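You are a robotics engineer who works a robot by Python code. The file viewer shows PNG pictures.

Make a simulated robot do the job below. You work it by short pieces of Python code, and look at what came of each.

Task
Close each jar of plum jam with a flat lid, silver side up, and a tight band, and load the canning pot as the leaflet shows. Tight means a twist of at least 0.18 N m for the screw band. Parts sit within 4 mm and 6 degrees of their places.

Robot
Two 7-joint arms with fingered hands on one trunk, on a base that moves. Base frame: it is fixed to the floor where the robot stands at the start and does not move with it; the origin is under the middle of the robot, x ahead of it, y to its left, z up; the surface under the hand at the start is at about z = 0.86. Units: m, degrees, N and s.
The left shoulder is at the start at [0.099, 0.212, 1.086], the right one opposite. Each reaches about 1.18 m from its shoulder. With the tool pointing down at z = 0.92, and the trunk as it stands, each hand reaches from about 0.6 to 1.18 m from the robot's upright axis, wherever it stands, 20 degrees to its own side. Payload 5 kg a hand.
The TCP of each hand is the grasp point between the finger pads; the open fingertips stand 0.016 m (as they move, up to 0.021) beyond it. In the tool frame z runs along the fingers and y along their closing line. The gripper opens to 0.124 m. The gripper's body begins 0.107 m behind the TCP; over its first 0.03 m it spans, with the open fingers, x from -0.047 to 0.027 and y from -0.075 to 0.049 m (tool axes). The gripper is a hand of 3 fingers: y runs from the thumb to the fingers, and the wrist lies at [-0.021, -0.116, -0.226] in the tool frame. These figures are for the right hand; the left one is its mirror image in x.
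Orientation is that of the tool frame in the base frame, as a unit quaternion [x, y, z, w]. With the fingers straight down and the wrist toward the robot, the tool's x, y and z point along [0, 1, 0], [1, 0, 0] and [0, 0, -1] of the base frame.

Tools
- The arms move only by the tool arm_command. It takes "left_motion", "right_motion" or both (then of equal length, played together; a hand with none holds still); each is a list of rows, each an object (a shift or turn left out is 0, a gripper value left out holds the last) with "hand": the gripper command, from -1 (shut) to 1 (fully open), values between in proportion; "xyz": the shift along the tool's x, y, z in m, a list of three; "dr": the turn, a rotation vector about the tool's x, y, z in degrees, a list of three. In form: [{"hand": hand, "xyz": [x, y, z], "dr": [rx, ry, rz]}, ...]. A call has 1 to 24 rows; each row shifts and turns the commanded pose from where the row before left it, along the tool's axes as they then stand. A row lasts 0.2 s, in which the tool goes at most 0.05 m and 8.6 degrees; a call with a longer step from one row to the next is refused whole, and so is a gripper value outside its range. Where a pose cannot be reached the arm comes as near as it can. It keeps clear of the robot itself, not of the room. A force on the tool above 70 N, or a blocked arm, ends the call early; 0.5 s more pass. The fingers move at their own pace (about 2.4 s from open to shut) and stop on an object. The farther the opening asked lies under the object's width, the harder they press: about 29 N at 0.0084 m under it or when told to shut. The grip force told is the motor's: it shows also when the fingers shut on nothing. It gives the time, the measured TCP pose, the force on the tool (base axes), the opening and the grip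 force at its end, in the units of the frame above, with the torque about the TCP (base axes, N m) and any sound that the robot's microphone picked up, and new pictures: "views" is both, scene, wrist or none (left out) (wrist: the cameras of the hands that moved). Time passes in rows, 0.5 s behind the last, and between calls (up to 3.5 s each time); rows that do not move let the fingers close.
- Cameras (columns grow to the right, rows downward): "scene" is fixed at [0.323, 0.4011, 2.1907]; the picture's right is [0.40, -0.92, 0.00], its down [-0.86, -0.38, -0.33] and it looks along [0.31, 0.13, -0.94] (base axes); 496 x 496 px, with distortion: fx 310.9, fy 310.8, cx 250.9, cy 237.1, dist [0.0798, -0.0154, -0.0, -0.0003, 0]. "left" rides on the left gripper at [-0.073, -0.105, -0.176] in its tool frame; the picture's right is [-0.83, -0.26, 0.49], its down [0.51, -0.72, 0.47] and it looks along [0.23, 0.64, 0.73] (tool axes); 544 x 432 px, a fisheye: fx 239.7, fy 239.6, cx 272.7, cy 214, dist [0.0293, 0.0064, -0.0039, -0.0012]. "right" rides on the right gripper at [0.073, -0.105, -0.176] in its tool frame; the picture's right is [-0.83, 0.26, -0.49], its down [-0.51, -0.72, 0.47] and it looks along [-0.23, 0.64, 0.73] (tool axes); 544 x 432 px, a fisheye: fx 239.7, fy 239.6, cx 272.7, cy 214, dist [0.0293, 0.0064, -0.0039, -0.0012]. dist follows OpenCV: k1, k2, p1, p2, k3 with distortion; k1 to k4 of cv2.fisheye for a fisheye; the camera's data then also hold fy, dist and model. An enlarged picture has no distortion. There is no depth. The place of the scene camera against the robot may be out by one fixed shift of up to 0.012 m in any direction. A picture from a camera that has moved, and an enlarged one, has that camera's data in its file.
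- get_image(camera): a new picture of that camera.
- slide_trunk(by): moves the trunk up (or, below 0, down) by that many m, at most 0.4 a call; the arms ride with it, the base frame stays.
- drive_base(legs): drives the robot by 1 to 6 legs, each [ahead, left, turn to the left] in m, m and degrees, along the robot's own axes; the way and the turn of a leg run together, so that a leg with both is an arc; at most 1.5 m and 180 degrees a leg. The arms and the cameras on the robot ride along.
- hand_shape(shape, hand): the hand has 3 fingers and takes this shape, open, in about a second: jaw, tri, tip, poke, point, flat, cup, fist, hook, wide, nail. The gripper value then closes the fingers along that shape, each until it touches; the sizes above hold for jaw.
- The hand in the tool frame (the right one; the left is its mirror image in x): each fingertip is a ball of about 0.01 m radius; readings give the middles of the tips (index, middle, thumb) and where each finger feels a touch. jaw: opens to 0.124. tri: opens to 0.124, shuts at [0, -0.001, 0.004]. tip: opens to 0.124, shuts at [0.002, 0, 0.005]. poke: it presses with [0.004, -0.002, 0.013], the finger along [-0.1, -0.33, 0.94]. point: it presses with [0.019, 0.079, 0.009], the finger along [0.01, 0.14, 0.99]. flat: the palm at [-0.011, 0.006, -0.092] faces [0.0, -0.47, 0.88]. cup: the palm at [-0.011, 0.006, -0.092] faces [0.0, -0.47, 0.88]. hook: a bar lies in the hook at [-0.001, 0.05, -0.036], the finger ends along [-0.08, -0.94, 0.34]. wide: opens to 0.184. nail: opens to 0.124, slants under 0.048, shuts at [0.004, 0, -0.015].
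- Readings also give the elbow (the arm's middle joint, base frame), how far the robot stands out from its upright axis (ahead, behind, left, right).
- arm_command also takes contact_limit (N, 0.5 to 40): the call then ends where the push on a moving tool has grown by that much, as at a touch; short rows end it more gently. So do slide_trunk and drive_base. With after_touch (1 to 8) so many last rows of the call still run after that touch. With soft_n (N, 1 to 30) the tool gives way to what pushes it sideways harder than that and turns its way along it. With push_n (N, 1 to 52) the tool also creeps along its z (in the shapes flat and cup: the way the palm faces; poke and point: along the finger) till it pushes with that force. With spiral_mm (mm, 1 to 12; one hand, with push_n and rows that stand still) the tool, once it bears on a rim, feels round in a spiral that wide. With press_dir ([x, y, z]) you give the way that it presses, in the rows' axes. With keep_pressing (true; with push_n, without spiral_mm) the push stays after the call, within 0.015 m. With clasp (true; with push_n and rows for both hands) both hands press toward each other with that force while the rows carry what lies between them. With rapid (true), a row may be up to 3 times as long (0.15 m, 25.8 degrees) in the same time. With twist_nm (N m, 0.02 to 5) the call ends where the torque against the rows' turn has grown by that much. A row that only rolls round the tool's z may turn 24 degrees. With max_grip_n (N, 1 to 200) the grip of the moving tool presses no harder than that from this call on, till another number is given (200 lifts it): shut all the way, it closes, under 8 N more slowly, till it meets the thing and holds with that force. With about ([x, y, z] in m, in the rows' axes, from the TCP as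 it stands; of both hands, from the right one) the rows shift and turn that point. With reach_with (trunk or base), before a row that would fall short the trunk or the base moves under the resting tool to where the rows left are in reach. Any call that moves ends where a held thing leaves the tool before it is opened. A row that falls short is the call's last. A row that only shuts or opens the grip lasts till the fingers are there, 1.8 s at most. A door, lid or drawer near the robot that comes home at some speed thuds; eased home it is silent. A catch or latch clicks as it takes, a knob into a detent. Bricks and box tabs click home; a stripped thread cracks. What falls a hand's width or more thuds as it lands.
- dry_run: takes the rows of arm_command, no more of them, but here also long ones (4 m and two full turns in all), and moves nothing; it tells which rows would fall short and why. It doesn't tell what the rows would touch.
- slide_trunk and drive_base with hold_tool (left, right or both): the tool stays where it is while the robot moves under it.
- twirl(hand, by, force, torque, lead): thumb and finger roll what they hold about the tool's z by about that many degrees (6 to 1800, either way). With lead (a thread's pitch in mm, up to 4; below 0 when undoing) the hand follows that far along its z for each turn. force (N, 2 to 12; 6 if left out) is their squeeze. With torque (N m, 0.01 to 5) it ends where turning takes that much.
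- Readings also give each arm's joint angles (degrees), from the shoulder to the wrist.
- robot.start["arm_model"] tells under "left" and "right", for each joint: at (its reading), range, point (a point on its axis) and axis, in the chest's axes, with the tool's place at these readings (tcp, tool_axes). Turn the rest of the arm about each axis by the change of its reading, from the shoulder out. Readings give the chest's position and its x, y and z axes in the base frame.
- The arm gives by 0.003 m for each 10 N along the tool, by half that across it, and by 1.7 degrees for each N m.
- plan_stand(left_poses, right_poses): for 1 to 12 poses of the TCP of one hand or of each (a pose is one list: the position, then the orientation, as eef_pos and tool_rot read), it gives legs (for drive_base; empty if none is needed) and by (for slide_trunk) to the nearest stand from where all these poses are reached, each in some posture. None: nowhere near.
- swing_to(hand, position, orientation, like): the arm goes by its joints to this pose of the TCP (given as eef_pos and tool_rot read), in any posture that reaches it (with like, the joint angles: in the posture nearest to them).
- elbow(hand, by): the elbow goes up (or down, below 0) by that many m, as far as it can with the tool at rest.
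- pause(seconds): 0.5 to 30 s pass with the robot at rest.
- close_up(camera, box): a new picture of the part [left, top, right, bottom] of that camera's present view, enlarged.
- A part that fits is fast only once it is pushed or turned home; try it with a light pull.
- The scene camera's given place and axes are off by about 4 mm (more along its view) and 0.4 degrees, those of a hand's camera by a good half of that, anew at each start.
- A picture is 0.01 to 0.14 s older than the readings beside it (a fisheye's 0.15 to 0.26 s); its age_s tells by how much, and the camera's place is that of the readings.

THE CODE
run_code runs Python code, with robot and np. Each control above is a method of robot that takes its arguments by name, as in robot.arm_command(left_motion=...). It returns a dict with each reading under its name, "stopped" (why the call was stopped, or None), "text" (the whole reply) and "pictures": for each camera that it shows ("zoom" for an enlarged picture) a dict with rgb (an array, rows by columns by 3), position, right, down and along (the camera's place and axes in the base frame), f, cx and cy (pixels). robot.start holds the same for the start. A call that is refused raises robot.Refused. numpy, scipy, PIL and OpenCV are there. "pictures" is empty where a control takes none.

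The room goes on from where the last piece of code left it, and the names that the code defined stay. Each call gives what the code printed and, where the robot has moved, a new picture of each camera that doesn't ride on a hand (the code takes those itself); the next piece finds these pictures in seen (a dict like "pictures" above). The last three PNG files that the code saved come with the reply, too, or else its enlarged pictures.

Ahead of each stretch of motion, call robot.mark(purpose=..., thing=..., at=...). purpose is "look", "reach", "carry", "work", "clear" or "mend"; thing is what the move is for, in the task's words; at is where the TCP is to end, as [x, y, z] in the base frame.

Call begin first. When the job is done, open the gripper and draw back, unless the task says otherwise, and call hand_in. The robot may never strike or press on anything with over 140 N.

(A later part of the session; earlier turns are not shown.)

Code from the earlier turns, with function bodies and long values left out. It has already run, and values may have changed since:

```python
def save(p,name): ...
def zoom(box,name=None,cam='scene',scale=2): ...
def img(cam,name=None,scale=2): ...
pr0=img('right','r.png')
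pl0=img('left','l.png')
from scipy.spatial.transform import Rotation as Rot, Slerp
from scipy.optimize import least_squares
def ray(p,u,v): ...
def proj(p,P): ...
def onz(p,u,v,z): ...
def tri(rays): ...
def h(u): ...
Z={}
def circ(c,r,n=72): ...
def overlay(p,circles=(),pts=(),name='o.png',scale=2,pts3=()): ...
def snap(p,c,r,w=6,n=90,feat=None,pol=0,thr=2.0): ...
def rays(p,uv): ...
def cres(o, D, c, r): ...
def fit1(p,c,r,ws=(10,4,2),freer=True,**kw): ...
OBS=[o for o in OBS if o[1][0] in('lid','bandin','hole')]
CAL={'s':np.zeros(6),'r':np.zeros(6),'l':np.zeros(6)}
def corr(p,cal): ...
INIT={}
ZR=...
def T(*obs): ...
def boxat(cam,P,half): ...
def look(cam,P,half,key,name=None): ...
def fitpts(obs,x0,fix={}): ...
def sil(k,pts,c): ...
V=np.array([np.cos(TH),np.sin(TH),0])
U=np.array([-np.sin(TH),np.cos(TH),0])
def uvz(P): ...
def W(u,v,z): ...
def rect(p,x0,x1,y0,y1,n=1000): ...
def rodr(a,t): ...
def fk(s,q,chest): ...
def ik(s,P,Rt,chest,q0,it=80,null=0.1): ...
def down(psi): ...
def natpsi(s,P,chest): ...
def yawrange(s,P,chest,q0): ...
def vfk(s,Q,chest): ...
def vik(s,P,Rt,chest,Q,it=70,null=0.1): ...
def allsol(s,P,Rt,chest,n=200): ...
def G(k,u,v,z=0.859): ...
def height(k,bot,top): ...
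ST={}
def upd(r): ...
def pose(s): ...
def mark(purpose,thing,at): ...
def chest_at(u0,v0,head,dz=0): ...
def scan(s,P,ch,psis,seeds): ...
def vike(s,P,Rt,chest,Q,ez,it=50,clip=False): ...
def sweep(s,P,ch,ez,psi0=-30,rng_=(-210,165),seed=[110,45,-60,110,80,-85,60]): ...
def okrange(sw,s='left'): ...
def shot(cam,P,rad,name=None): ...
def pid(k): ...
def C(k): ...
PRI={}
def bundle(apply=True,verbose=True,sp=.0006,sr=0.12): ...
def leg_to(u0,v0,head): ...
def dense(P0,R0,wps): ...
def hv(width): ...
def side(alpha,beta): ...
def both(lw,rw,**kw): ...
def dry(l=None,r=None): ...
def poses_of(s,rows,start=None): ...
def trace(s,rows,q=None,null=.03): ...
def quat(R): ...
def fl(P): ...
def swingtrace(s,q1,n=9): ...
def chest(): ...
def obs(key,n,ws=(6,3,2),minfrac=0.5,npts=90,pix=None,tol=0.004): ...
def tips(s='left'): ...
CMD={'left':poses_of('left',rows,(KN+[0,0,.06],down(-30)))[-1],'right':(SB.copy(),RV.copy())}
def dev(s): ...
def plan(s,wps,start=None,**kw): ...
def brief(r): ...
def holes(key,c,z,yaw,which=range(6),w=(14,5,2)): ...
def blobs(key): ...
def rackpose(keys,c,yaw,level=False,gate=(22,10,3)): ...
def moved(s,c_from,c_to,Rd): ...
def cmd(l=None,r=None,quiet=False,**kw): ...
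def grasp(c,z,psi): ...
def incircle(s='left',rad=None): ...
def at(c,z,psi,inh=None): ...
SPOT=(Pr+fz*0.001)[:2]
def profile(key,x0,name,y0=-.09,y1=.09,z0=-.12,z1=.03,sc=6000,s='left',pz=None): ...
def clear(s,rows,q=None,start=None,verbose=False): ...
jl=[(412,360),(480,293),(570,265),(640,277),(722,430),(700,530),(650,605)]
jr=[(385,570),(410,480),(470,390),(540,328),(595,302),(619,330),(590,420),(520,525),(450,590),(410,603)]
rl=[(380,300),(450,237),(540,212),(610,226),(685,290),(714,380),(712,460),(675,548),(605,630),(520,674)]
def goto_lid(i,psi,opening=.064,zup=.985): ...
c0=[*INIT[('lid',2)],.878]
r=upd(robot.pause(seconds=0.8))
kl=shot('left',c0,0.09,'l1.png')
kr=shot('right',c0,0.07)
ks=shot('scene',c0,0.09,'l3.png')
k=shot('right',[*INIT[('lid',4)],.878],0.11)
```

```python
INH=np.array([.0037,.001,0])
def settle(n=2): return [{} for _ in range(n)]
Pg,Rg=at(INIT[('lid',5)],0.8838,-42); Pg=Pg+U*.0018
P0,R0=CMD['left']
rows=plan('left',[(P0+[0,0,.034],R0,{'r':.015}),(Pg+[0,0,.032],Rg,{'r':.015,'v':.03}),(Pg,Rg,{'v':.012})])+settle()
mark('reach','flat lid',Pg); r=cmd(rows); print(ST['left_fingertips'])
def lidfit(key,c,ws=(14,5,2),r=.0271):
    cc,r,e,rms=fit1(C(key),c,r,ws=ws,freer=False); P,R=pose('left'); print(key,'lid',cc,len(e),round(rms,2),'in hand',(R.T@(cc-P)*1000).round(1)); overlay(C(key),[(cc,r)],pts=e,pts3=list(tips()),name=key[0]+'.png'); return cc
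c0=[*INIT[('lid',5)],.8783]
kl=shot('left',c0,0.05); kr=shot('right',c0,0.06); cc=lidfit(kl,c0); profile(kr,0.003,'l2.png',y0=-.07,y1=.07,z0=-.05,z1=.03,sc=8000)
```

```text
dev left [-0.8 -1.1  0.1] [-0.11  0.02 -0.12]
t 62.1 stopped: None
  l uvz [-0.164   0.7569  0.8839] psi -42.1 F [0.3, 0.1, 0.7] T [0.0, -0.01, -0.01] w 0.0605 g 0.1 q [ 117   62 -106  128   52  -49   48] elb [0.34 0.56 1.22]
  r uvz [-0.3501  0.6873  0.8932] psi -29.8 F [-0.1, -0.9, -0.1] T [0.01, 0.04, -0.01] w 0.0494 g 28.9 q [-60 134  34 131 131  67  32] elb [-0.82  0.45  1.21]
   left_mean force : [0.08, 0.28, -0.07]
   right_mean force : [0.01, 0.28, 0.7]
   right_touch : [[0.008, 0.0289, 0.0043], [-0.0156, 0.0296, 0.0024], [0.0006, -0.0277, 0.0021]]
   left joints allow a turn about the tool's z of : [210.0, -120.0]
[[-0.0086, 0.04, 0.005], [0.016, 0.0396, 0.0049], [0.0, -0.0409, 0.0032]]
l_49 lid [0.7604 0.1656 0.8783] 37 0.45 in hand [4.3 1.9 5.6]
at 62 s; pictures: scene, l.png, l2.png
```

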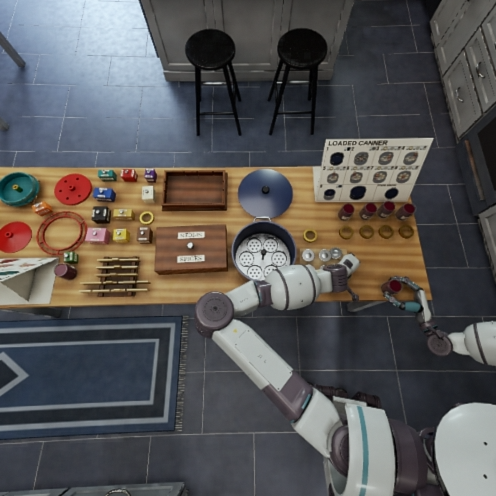

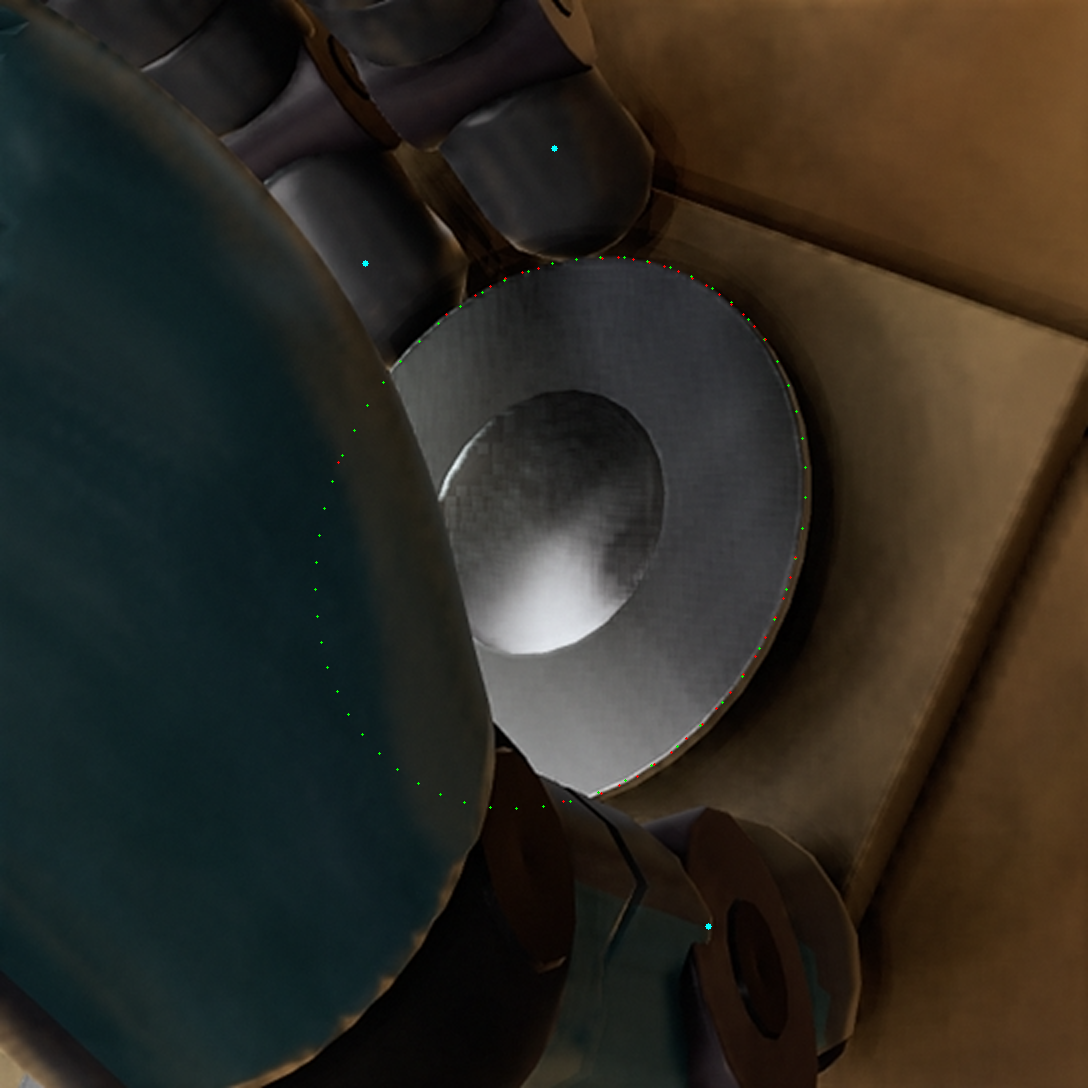

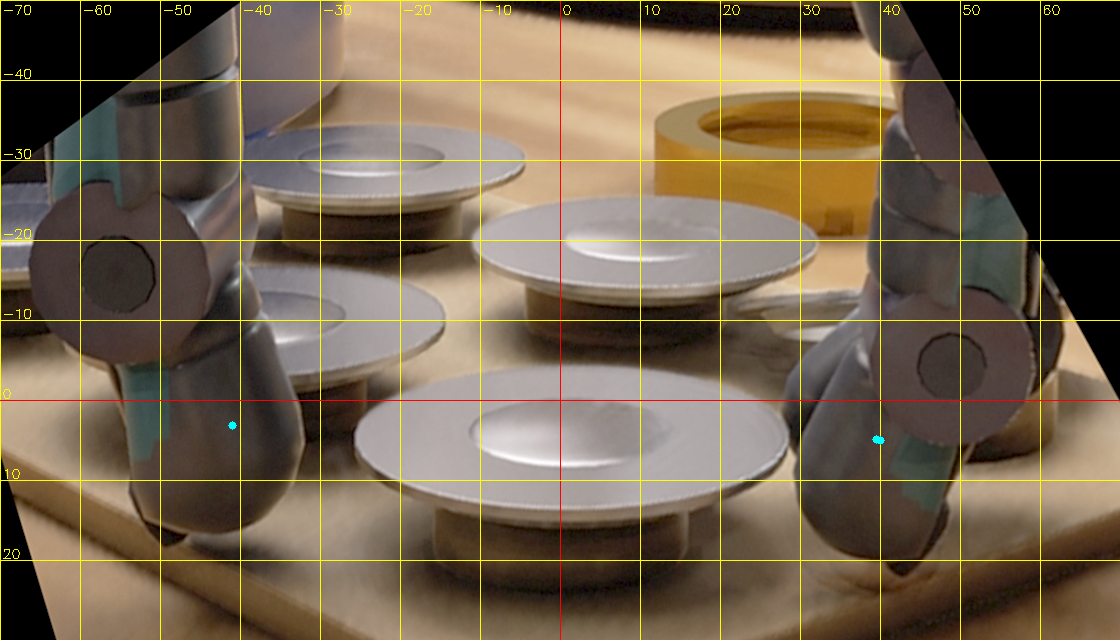

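```python
r=cmd([{'hand':hv(.049)},{},{}]); print(ST['left_fingertips'])
kl=shot('left',c0,0.05); kr=shot('right',c0,0.06); cc=lidfit(kl,c0); profile(kr,0.003,'l2.png',y0=-.07,y1=.07,z0=-.05,z1=.03,sc=8000)
```

```text
dev left [-0.8 -0.9  0.4] [-0.11  0.02 -0.12]
t 63.6 stopped: None
  l uvz [-0.1641  0.7571  0.8842] psi -42.1 F [-0.6, 0.9, 0.0] T [0.02, -0.02, -0.01] w 0.0477 g 2.1 q [ 117   62 -106  128   52  -49   48] elb [0.34 0.56 1.22]
  r uvz [-0.3501  0.6873  0.8932] psi -29.8 F [-0.8, -0.7, -0.4] T [-0.01, 0.01, 0.01] w 0.0494 g 29.1 q [-60 134  34 131 131  67  32] elb [-0.82  0.45  1.21]
   left_mean force : [0.08, 0.04, 0.26]
   left_touch : [[-0.0054, 0.026, 0.0045], [0.0131, 0.0262, 0.0052], [0.0008, -0.0258, 0.0042]]
   right_mean force : [-0.45, -0.2, -0.22]
   right_touch : [[0.0081, 0.0286, 0.0035], [-0.0155, 0.0301, 0.0031], [0.0005, -0.0276, 0.0026]]
   left joints allow a turn about the tool's z of : [210.0, -120.0]
[[-0.0083, 0.033, 0.0048], [0.0163, 0.0338, 0.0057], [0.0002, -0.0351, 0.0039]]
l_51 lid [0.7584 0.1669 0.8783] 34 0.57 in hand [ 5.  -0.6  5.9]
at 64 s; pictures: scene, l.png, l2.png
```

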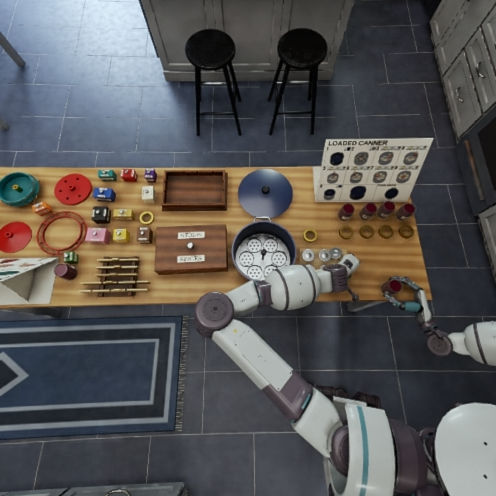

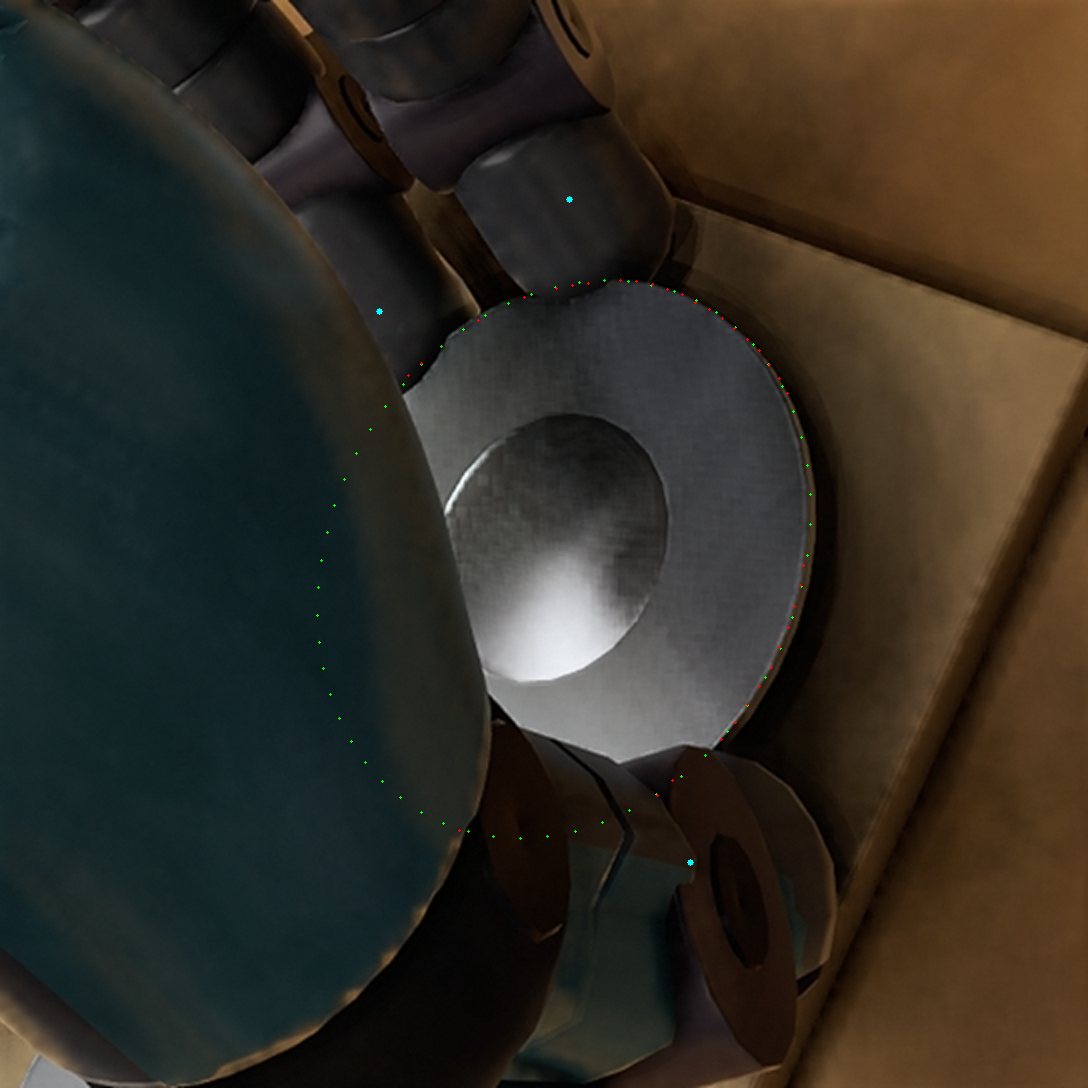

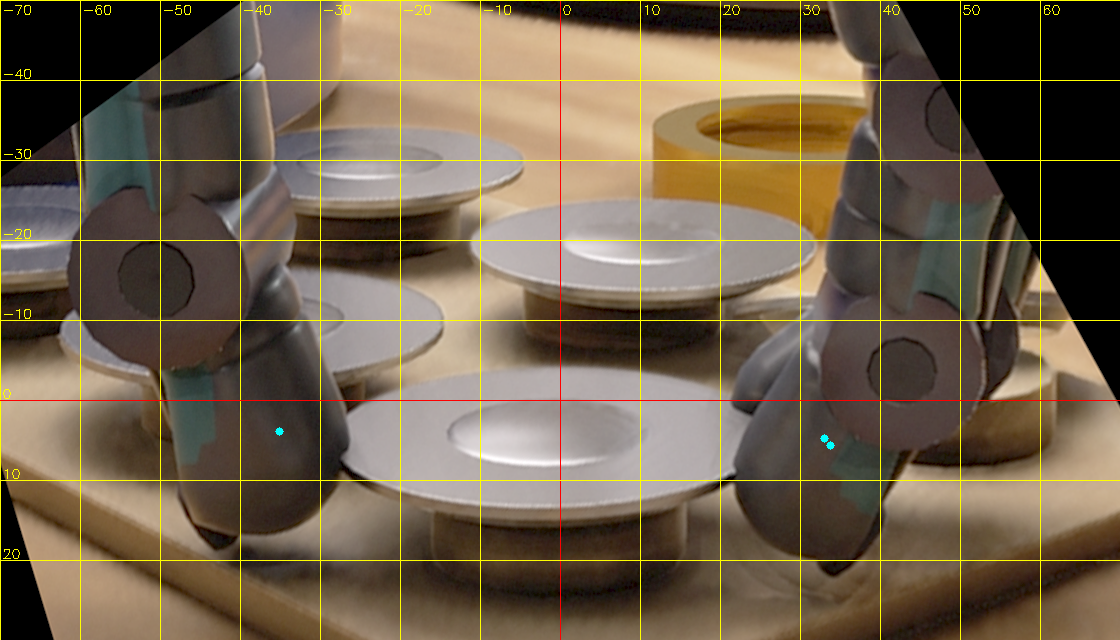

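```python
P0,R0=CMD['left']
mark('carry','flat lid',[*SPOT,.9505])
r=cmd(plan('left',[(P0+[0,0,.012],R0,{'v':.008})])+settle()); print(ST['left_fingertips'])
P,R=pose('left'); c0=P+R@np.array([.005,-.0005,.0055])
kl=shot('left',c0,0.05); kr=shot('right',c0,0.06); cc=lidfit(kl,c0); profile(kr,0.003,'l2.png',y0=-.07,y1=.07,z0=-.05,z1=.03,sc=8000)
```

```text
dev left [-1.1 -0.6  0.2] [-0.22  0.05 -0.12]
t 64.6 stopped: None
  l uvz [-0.1643  0.7574  0.896 ] psi -42.1 F [-0.2, 0.0, -0.4] T [0.03, 0.0, -0.01] w 0.0482 g 0.6 q [ 118   62 -105  128   53  -50   47] elb [0.34 0.55 1.22]
  r uvz [-0.3501  0.6873  0.8932] psi -29.8 F [-0.5, -1.5, 0.6] T [-0.02, 0.01, 0.0] w 0.0494 g 28.8 q [-60 134  34 131 131  67  32] elb [-0.82  0.45  1.21]
   left_mean force : [0.07, -0.16, -0.2]
   left_touch : [[-0.0043, 0.0258, 0.0049], [0.0132, 0.0263, 0.0052], [0.0008, -0.0263, 0.005]]
   right_mean force : [-0.53, 0.21, 0.17]
   right_touch : [[0.0076, 0.029, 0.0037], [-0.0153, 0.0302, 0.0036], [0.0002, -0.0276, 0.0024]]
   left joints allow a turn about the tool's z of : [210.0, -120.0]
[[-0.0084, 0.0337, 0.0053], [0.0163, 0.0338, 0.0057], [-0.0002, -0.0358, 0.0037]]
l_53 lid [0.7602 0.1639 0.8905] 33 0.53 in hand [2.6 1.5 5.5]
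at 65 s; pictures: scene, l.png, l2.png
```

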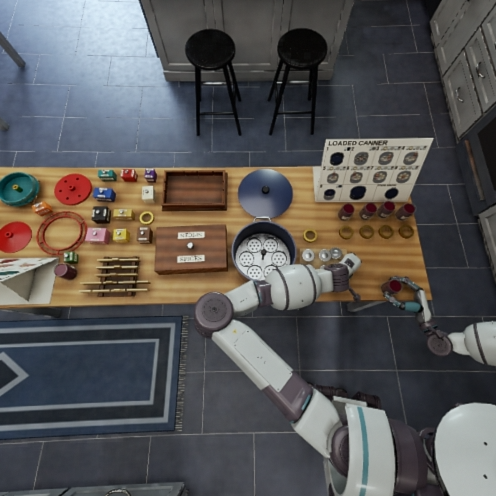

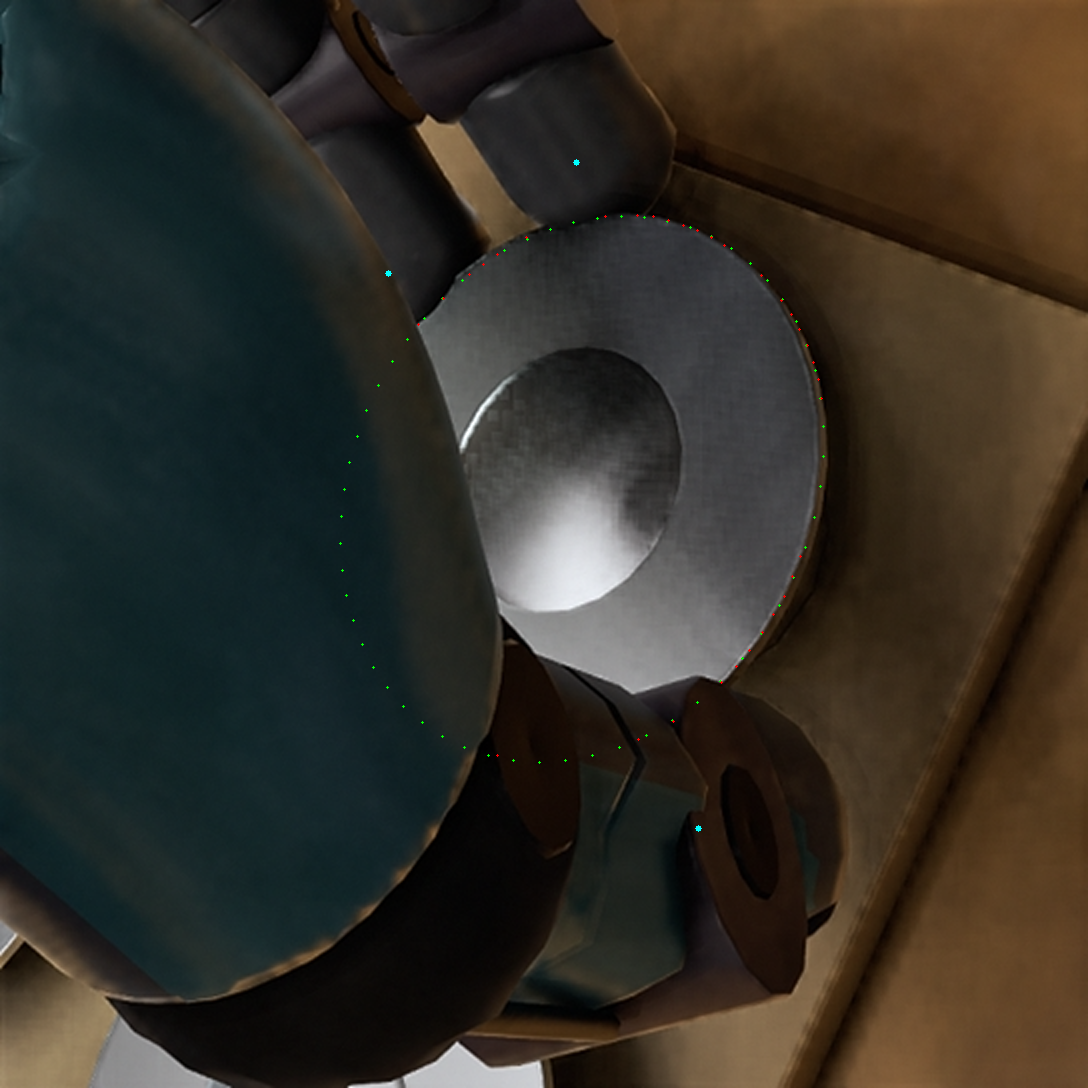

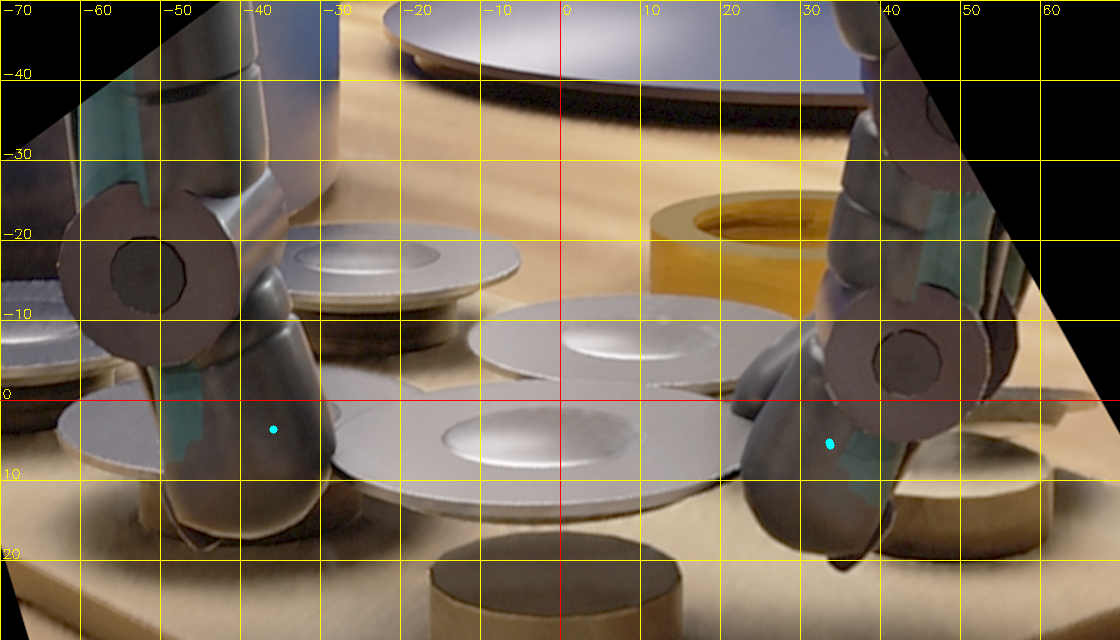

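```python
P,R=pose('left')
for k in ('l_53','l_51','l_49'): print(k,Z[k]['position'],Z[k]['along'],Z[k]['age_s'],Z[k]['cx'],Z[k]['cy'],Z[k]['f'])
print(P,R.T@(Z['l_53']['position']-P),R.T@Z['l_53']['along'])
p=robot.get_image(camera='left')['pictures']['left']; print(p['position'],p['along'],p['age_s'],R.T@(p['position']-P),R.T@p['along'])
for s_,pp in (('left',pl0),('right',pr0)):
    P0_=np.array(robot.start[s_+'_eef_pos']); R0_=Rot.from_quat(robot.start[s_+'_tool_rot']).as_matrix(); print(R0_.T@(pp['position']-P0_),R0_.T@pp['right'],R0_.T@pp['down'],R0_.T@pp['along'])
```

```text
l_53 [0.6354 0.1215 1.0723] [ 0.6823  0.0259 -0.7307] 0.226 294.2 -24.0 1136.1
l_51 [0.6342 0.1247 1.0579] [ 0.6821  0.0257 -0.7308] 0.228 288.8 9.5 1151.3
l_49 [0.6341 0.1246 1.0576] [ 0.6817  0.0258 -0.7312] 0.198 288.8 9.5 1151.3
[0.7579 0.1619 0.896 ] [-0.0754 -0.1038 -0.1768] [0.2311 0.6399 0.733 ]
[0.6354 0.1215 1.0723] [ 0.6823  0.0259 -0.7307] 0.226 [-0.0754 -0.1038 -0.1768] [0.2311 0.6399 0.733 ]
[-0.074  -0.1052 -0.175 ] [-0.8318 -0.2586  0.4911] [ 0.5039 -0.7228  0.4731] [0.2326 0.6411 0.7314]
[ 0.0729 -0.1051 -0.1771] [-0.8305  0.2635 -0.4908] [-0.5073 -0.722   0.4706] [-0.2305  0.6398  0.7332]
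at 65 s; pictures: none, as the robot has not moved
```

```python
def orth(R): a,_,b=np.linalg.svd(R); return a@b
MNT={'l':(np.array([-.0733,-.105,-.176]),orth(np.array([[-.8312,-.261,.491],[.5056,-.7224,.472],[.2315,.6404,.7323]]).T)),
     'r':(np.array([.0733,-.105,-.176]),orth(np.array([[-.8312,.261,-.491],[-.5056,-.7224,.472],[-.2315,.6404,.7323]]).T))}
def Ct(k):
    p=dict(Z[k]); t,R=MNT[k[0]]; p['position']=t; p['right'],p['down'],p['along']=R.T; return corr(p,CAL[k[0]])
def Cw(k,P,R):
    p=Ct(k); p['position']=P+R@p['position']
    for a in ('right','down','along'): p[a]=R@p[a]
    return p
def toolpose(k):
    p=Z[k]; t,Rm=MNT[k[0]]; R=orth(np.c_[p['right'],p['down'],p['along']])@Rm.T; return p['position']-R@t,R
for k in ('l_49','l_51','l_53'):
    cc,r,e,rms=fit1(Ct(k),[.004,0,.0055],.0271,ws=(14,5,2),freer=False); c2,r2,e2,rms2=fit1(Ct(k),cc-[0,0,.0008],.0127,ws=(8,4,2)); print(k,cc*1000,len(e),round(rms,2),'button',c2*1000,round(r2*1000,2),len(e2),round(rms2,2))
overlay(Ct('l_53'),[(cc,.0271),(c2,r2)],pts=np.vstack([e,e2]),pts3=ST['left_fingertips'],name='l1.png')
```

```text
l_49 [4.1288 3.4109 5.5   ] 34 0.57 button [4.7145 3.2671 4.7   ] 13.09 71 0.29
l_51 [4.6912 0.8437 5.5   ] 35 0.53 button [5.1943 0.6388 4.7   ] 13.11 65 0.27
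l_53 [4.5709 0.1491 5.5   ] 36 0.57 button [ 4.9767 -0.1517  4.7   ] 13.06 68 0.33
at 65 s; pictures: l1.png
```

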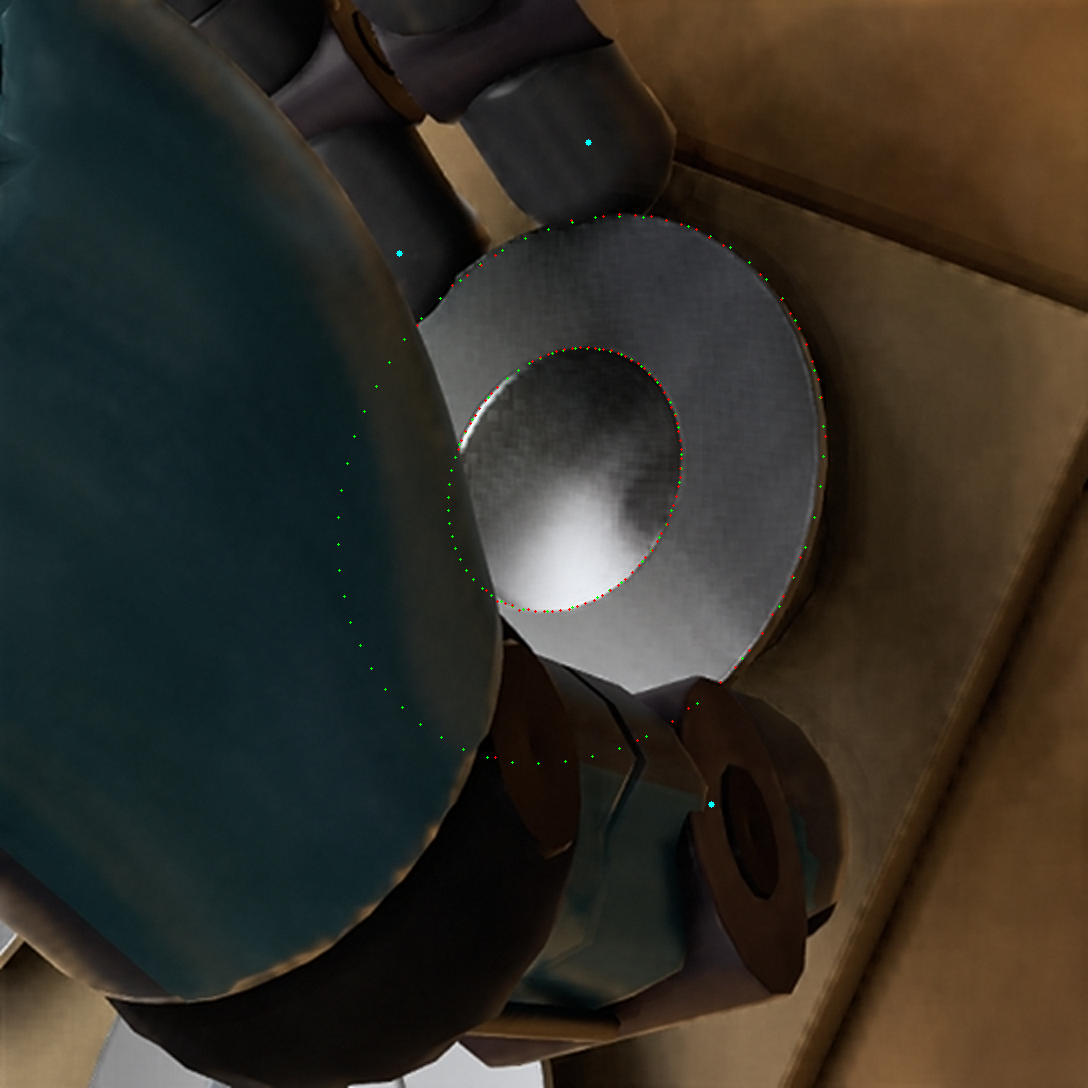

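```python
x1,_=fitpts([('l_32',rl)],[*SPOT,.9445,.0265],{2:.9445}); x2,_=fitpts([('l_32',jl)],[*SPOT,.935,.024],{2:.935}); x3,_=fitpts([('l_32',jl),('r_33',jr)],[*SPOT,.933,.024]); print(x1,x2,x3)
JC=(x1[:2]+x2[:2])/2
P0,R0=CMD['left']; Ph,Rh=at(JC,.9605,-42,np.array([.0046,0,0])); Ph=Ph+U*.001+V*.0005
rows=plan('left',[(np.r_[P0[:2],.985]-U*.02,R0,{'r':.06}),(Ph+[0,0,.028],Rh,{'r':.025}),(Ph,Rh,{'v':.02})])+settle(); clear('left',rows); print([(uvz(p).round(3)) for p,_ in poses_of('left',rows,CMD['left'])])
r=cmd(rows); print(ST['left_fingertips'])
kl=shot('left',[*JC,.945],0.05,'l1.png'); kr=shot('right',[*JC,.945],0.05,'l2.png'); print(kl,kr)
c2,r2,e2,rms2=fit1(Ct(kl),[.005,0,.0047],.013,ws=(12,4,2)); print('button',c2*1000,round(r2*1000,2),len(e2),round(rms2,2))
```

```text
[ 0.7697 -0.0381  0.9445  0.0263] [ 0.7707 -0.038   0.935   0.0233] [ 0.7705 -0.037   0.9348  0.0239]
10 rows: pot clearance 0.105, joint margin 13, err 0.000, end q [115  38 -93 130  51 -71  67] elb [0.18 0.67 1.21]
[array([-0.167,  0.758,  0.912]), array([-0.178,  0.757,  0.949]), array([-0.21 ,  0.746,  0.981]), array([-0.254,  0.727,  0.986]), array([-0.299,  0.708,  0.987]), array([-0.337,  0.691,  0.988]), array([-0.353,  0.684,  0.974]), array([-0.354,  0.684,  0.96 ]), array([-0.354,  0.684,  0.96 ]), array([-0.354,  0.684,  0.96 ])]
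 dev left [-0.2  1.   0. ] [-0.11  0.02 -0.12]
t 66.8 stopped: None
  l uvz [-0.3542  0.6847  0.9605] psi -42.1 F [0.3, 0.1, -0.3] T [0.01, 0.03, -0.01] w 0.0484 g 0.6 q [ 122   37 -100  130   52  -66   70] elb [0.17 0.67 1.25]
  r uvz [-0.35    0.6877  0.8931] psi -29.8 F [1.3, -0.1, 0.2] T [0.01, -0.05, -0.02] w 0.0492 g 28.7 q [-60 134  34 131 131  67  32] elb [-0.81  0.45  1.21]
   left_mean force : [0.23, 0.38, -0.61]
   left_touch : [[-0.0039, 0.0264, 0.0046], [0.0128, 0.0257, 0.0053], [0.0016, -0.0279, 0.0051]]
   right_mean force : [1.6, 0.03, 1.22]
   right_touch : [[0.0085, 0.0286, 0.0045], [-0.0152, 0.0292, 0.0029], [0.0003, -0.0281, 0.0012]]
   left joints allow a turn about the tool's z of : [230.0, -100.0]
[[-0.0084, 0.0337, 0.0053], [0.0163, 0.0338, 0.0057], [-0.0006, -0.0374, 0.0038]]
l_55 r_56
button [ 4.9754 -0.3988  4.7   ] 13.06 76 0.43
at 67 s; pictures: scene, l1.png, l2.png
```

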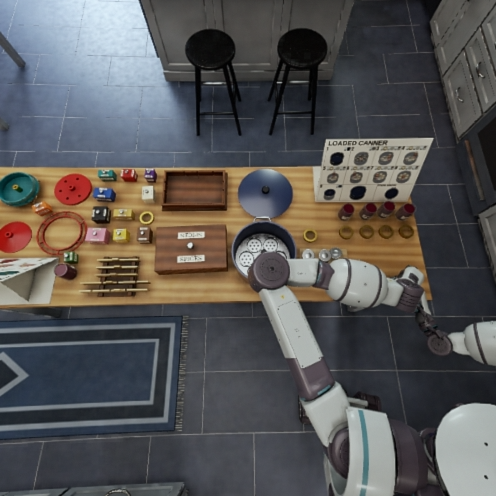

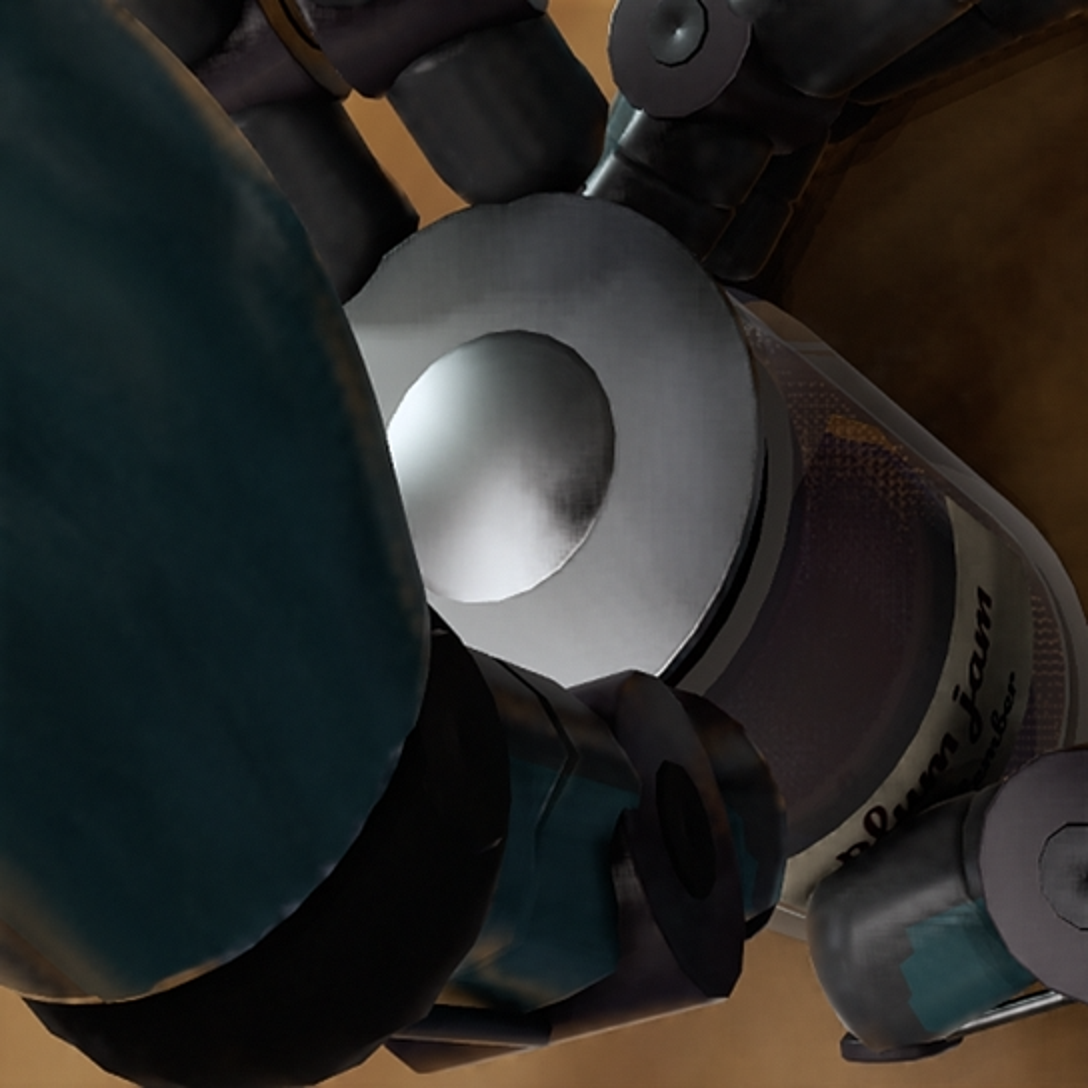

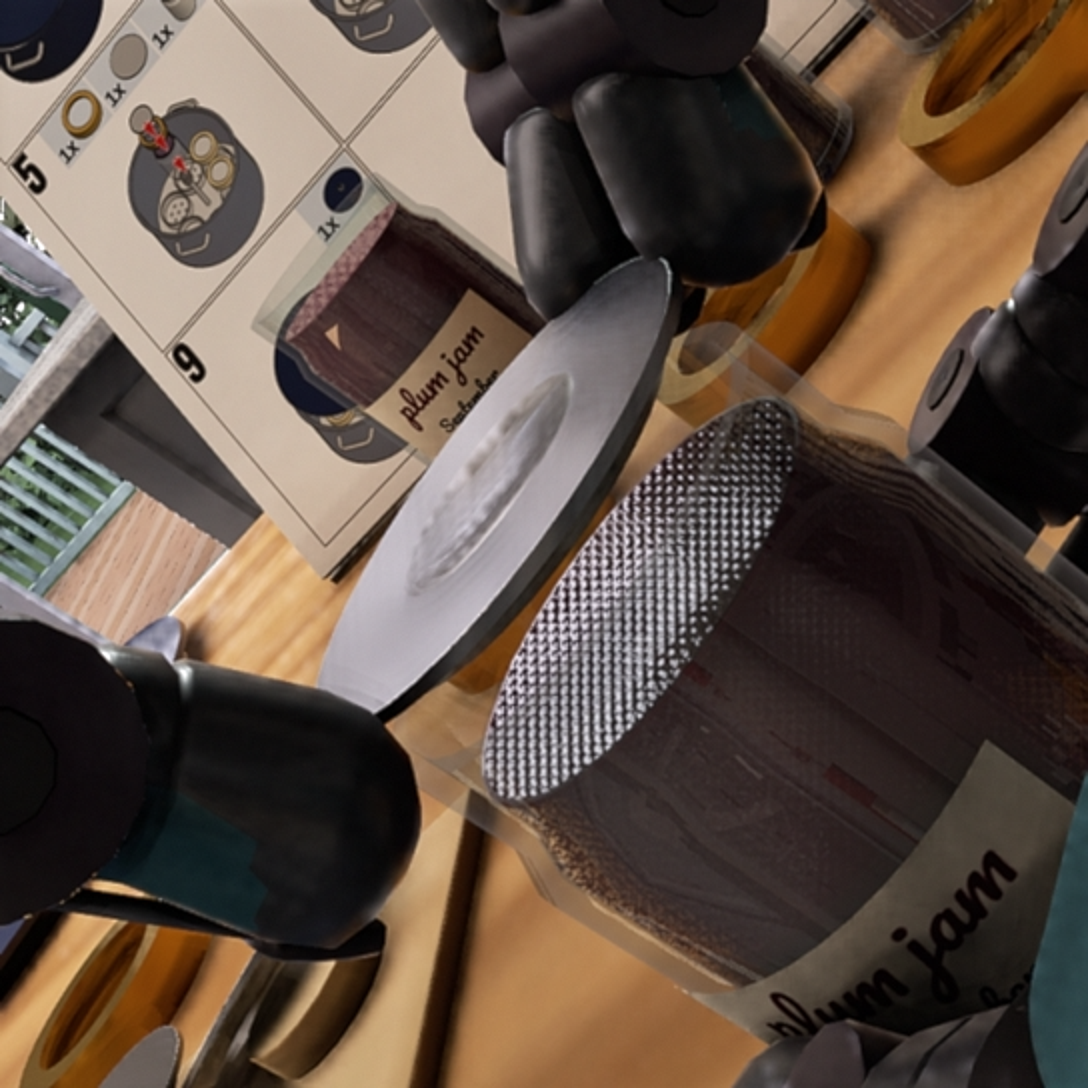

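```python
def fitfree(p,c,r,ws=(10,4,2),n=120,**kw):
    c=np.array(c,float)
    for w in ws:
        e=snap(p,c,r,w=w,n=n,**kw); D=rays(p,e); s=least_squares(lambda x:cres(p['position'],D,x,r)*p['f'],c,loss='cauchy',f_scale=.7,x_scale=1e-3); c=s.x
    k=np.abs(s.fun)<1.2; return c,e[k],np.sqrt(np.mean(s.fun[k]**2))
lt=[(320,680),(350,590),(420,472),(530,342),(600,280),(650,258),(669,285),(655,345),(600,445),(520,565),(440,655),(385,705)]
xl,res=fitpts([('r_56',lt)],[*JC,.956,.0271],{3:.0271}); print('R lid',xl,res)
jm=[(482,755),(500,680),(560,570),(650,472),(720,415),(765,399),(795,430),(770,510),(700,630),(620,720),(550,785),(510,800)]
xj,res=fitpts([('r_56',jm)],[*JC,.935,.024],{3:.024}); print('R jam',xj,res)
p=C('r_56'); dv=(xj[:2]-p['position'][:2]); dv/=np.linalg.norm(dv); nv=np.array([-dv[1],dv[0]]); print('lid-jam along, lateral',(xl[:2]-xj[:2])@dv*1000,(xl[:2]-xj[:2])@nv*1000,uvz(dv),uvz(nv))
print(sil('r_56',[(722,323),(800,378),(890,420),(1000,505),(420,785),(510,845),(545,895),(680,985)],xj[:2]))
pl=C('l_55'); P,R=toolpose('l_55'); lidw=P+R@c2; print('L lid',lidw)
xr_,res=fitpts([('l_55',[(765,370),(787,415),(794,470),(785,540),(762,610),(732,665),(703,695)])],[*JC,.9445,.0265],{2:.9445-(xl[2]-lidw[2]),3:.0267}); print('L rim',xr_,res,'lid-rim',uvz(lidw-xr_[:3])*1000)
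dl=(xr_[:2]-pl['position'][:2]); dl/=np.linalg.norm(dl); print(uvz(dl))
```

```text
R lid [ 0.771  -0.0343  0.9539  0.0271] [-3.2 -0.1  1.7  1.3  1.6  1.  -1.7 -0.8 -1.6  0.9  1.5  2.7]
R jam [ 0.7725 -0.0316  0.9347  0.024 ] [-0.6  0.3  1.1 -2.2 -1.5  0.   2.8 -0.7 -1.7 -3.3  0.5  1.6]
lid-jam along, lateral -3.016827629574723 -0.4706614122550482 [0.4482 0.8939] [ 0.8939 -0.4482]
[[-0.0269  0.9448]
 [-0.0275  0.9348]
 [-0.03    0.9243]
 [-0.0303  0.9084]
 [ 0.0272  0.9415]
 [ 0.0274  0.9305]
 [ 0.0296  0.9246]
 [ 0.03    0.9068]]
L lid [ 0.7718 -0.0385  0.9555]
L rim [ 0.771  -0.0377  0.9461  0.0267] [-2.3  1.1  1.4  0.3  0.1  0.5 -1.5] lid-rim [-1.1298  0.3475  9.4096]
[-0.0909  0.9959]
at 67 s; pictures: none, as the robot has not moved
```

```python
P0,R0=CMD['left']; P1=P0+U*.0006-[0,0,.0102]
r=cmd(plan('left',[(P1,R0,{'v':.005})])+[{}]); 
mark('clear','flat lid',P1)
r=cmd([{'hand':hv(.066)},{}]); print(ST['left_fingertips'])
kl=shot('left',[*JC,.945],0.05,'l1.png'); kr=shot('right',[*JC,.945],0.05,'l2.png'); print(kl,kr)
```

```text
dev left [-0.7  1.3  0.6] [-0.11  0.02 -0.12]
t 67.8 stopped: None
  l uvz [-0.3542  0.685   0.9509] psi -42.1 F [0.0, -0.3, 1.1] T [0.04, 0.0, 0.0] w 0.0484 g 0.7 q [ 120   37 -101  130   50  -66   71] elb [0.17 0.67 1.24]
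  r uvz [-0.35    0.6876  0.8931] psi -29.8 F [1.7, 0.2, -1.0] T [-0.02, 0.02, 0.0] w 0.0492 g 29.2 q [-60 134  34 131 131  67  32] elb [-0.81  0.45  1.21]
   left_touch : [[-0.0044, 0.0258, 0.0047], [0.0135, 0.025, 0.0046], [0.0016, -0.0272, 0.0044]]
   right_touch : [[0.0078, 0.0293, 0.0036], [-0.0152, 0.0297, 0.0033], [-0.0001, -0.0278, 0.0019]]
   left joints allow a turn about the tool's z of : [230.0, -100.0]
 dev left [-0.6  1.3  0.3] [-0.11  0.02 -0.12]
t 69.4 stopped: None
  l uvz [-0.3541  0.685   0.9506] psi -42.1 F [-0.1, -0.1, -0.7] T [0.02, 0.0, -0.05] w 0.063 g 0.1 q [ 120   37 -101  130   50  -66   71] elb [0.17 0.67 1.24]
  r uvz [-0.35    0.6876  0.8932] psi -29.8 F [1.1, -1.1, 0.2] T [-0.02, -0.02, 0.01] w 0.0492 g 29.3 q [-60 134  34 131 131  67  32] elb [-0.81  0.45  1.21]
   left_mean force : [0.22, -0.18, 0.27]
   right_mean force : [0.62, 0.14, -0.06]
   right_touch : [[0.0079, 0.0291, 0.0042], [-0.0145, 0.0301, 0.0033], [-0.0007, -0.0278, 0.0021]]
   left joints allow a turn about the tool's z of : [230.0, -100.0]
[[-0.0083, 0.0426, 0.0041], [0.015, 0.0428, 0.0054], [-0.0003, -0.0449, 0.0044]]
l_57 r_58
at 69 s; pictures: scene, l1.png, l2.png
```

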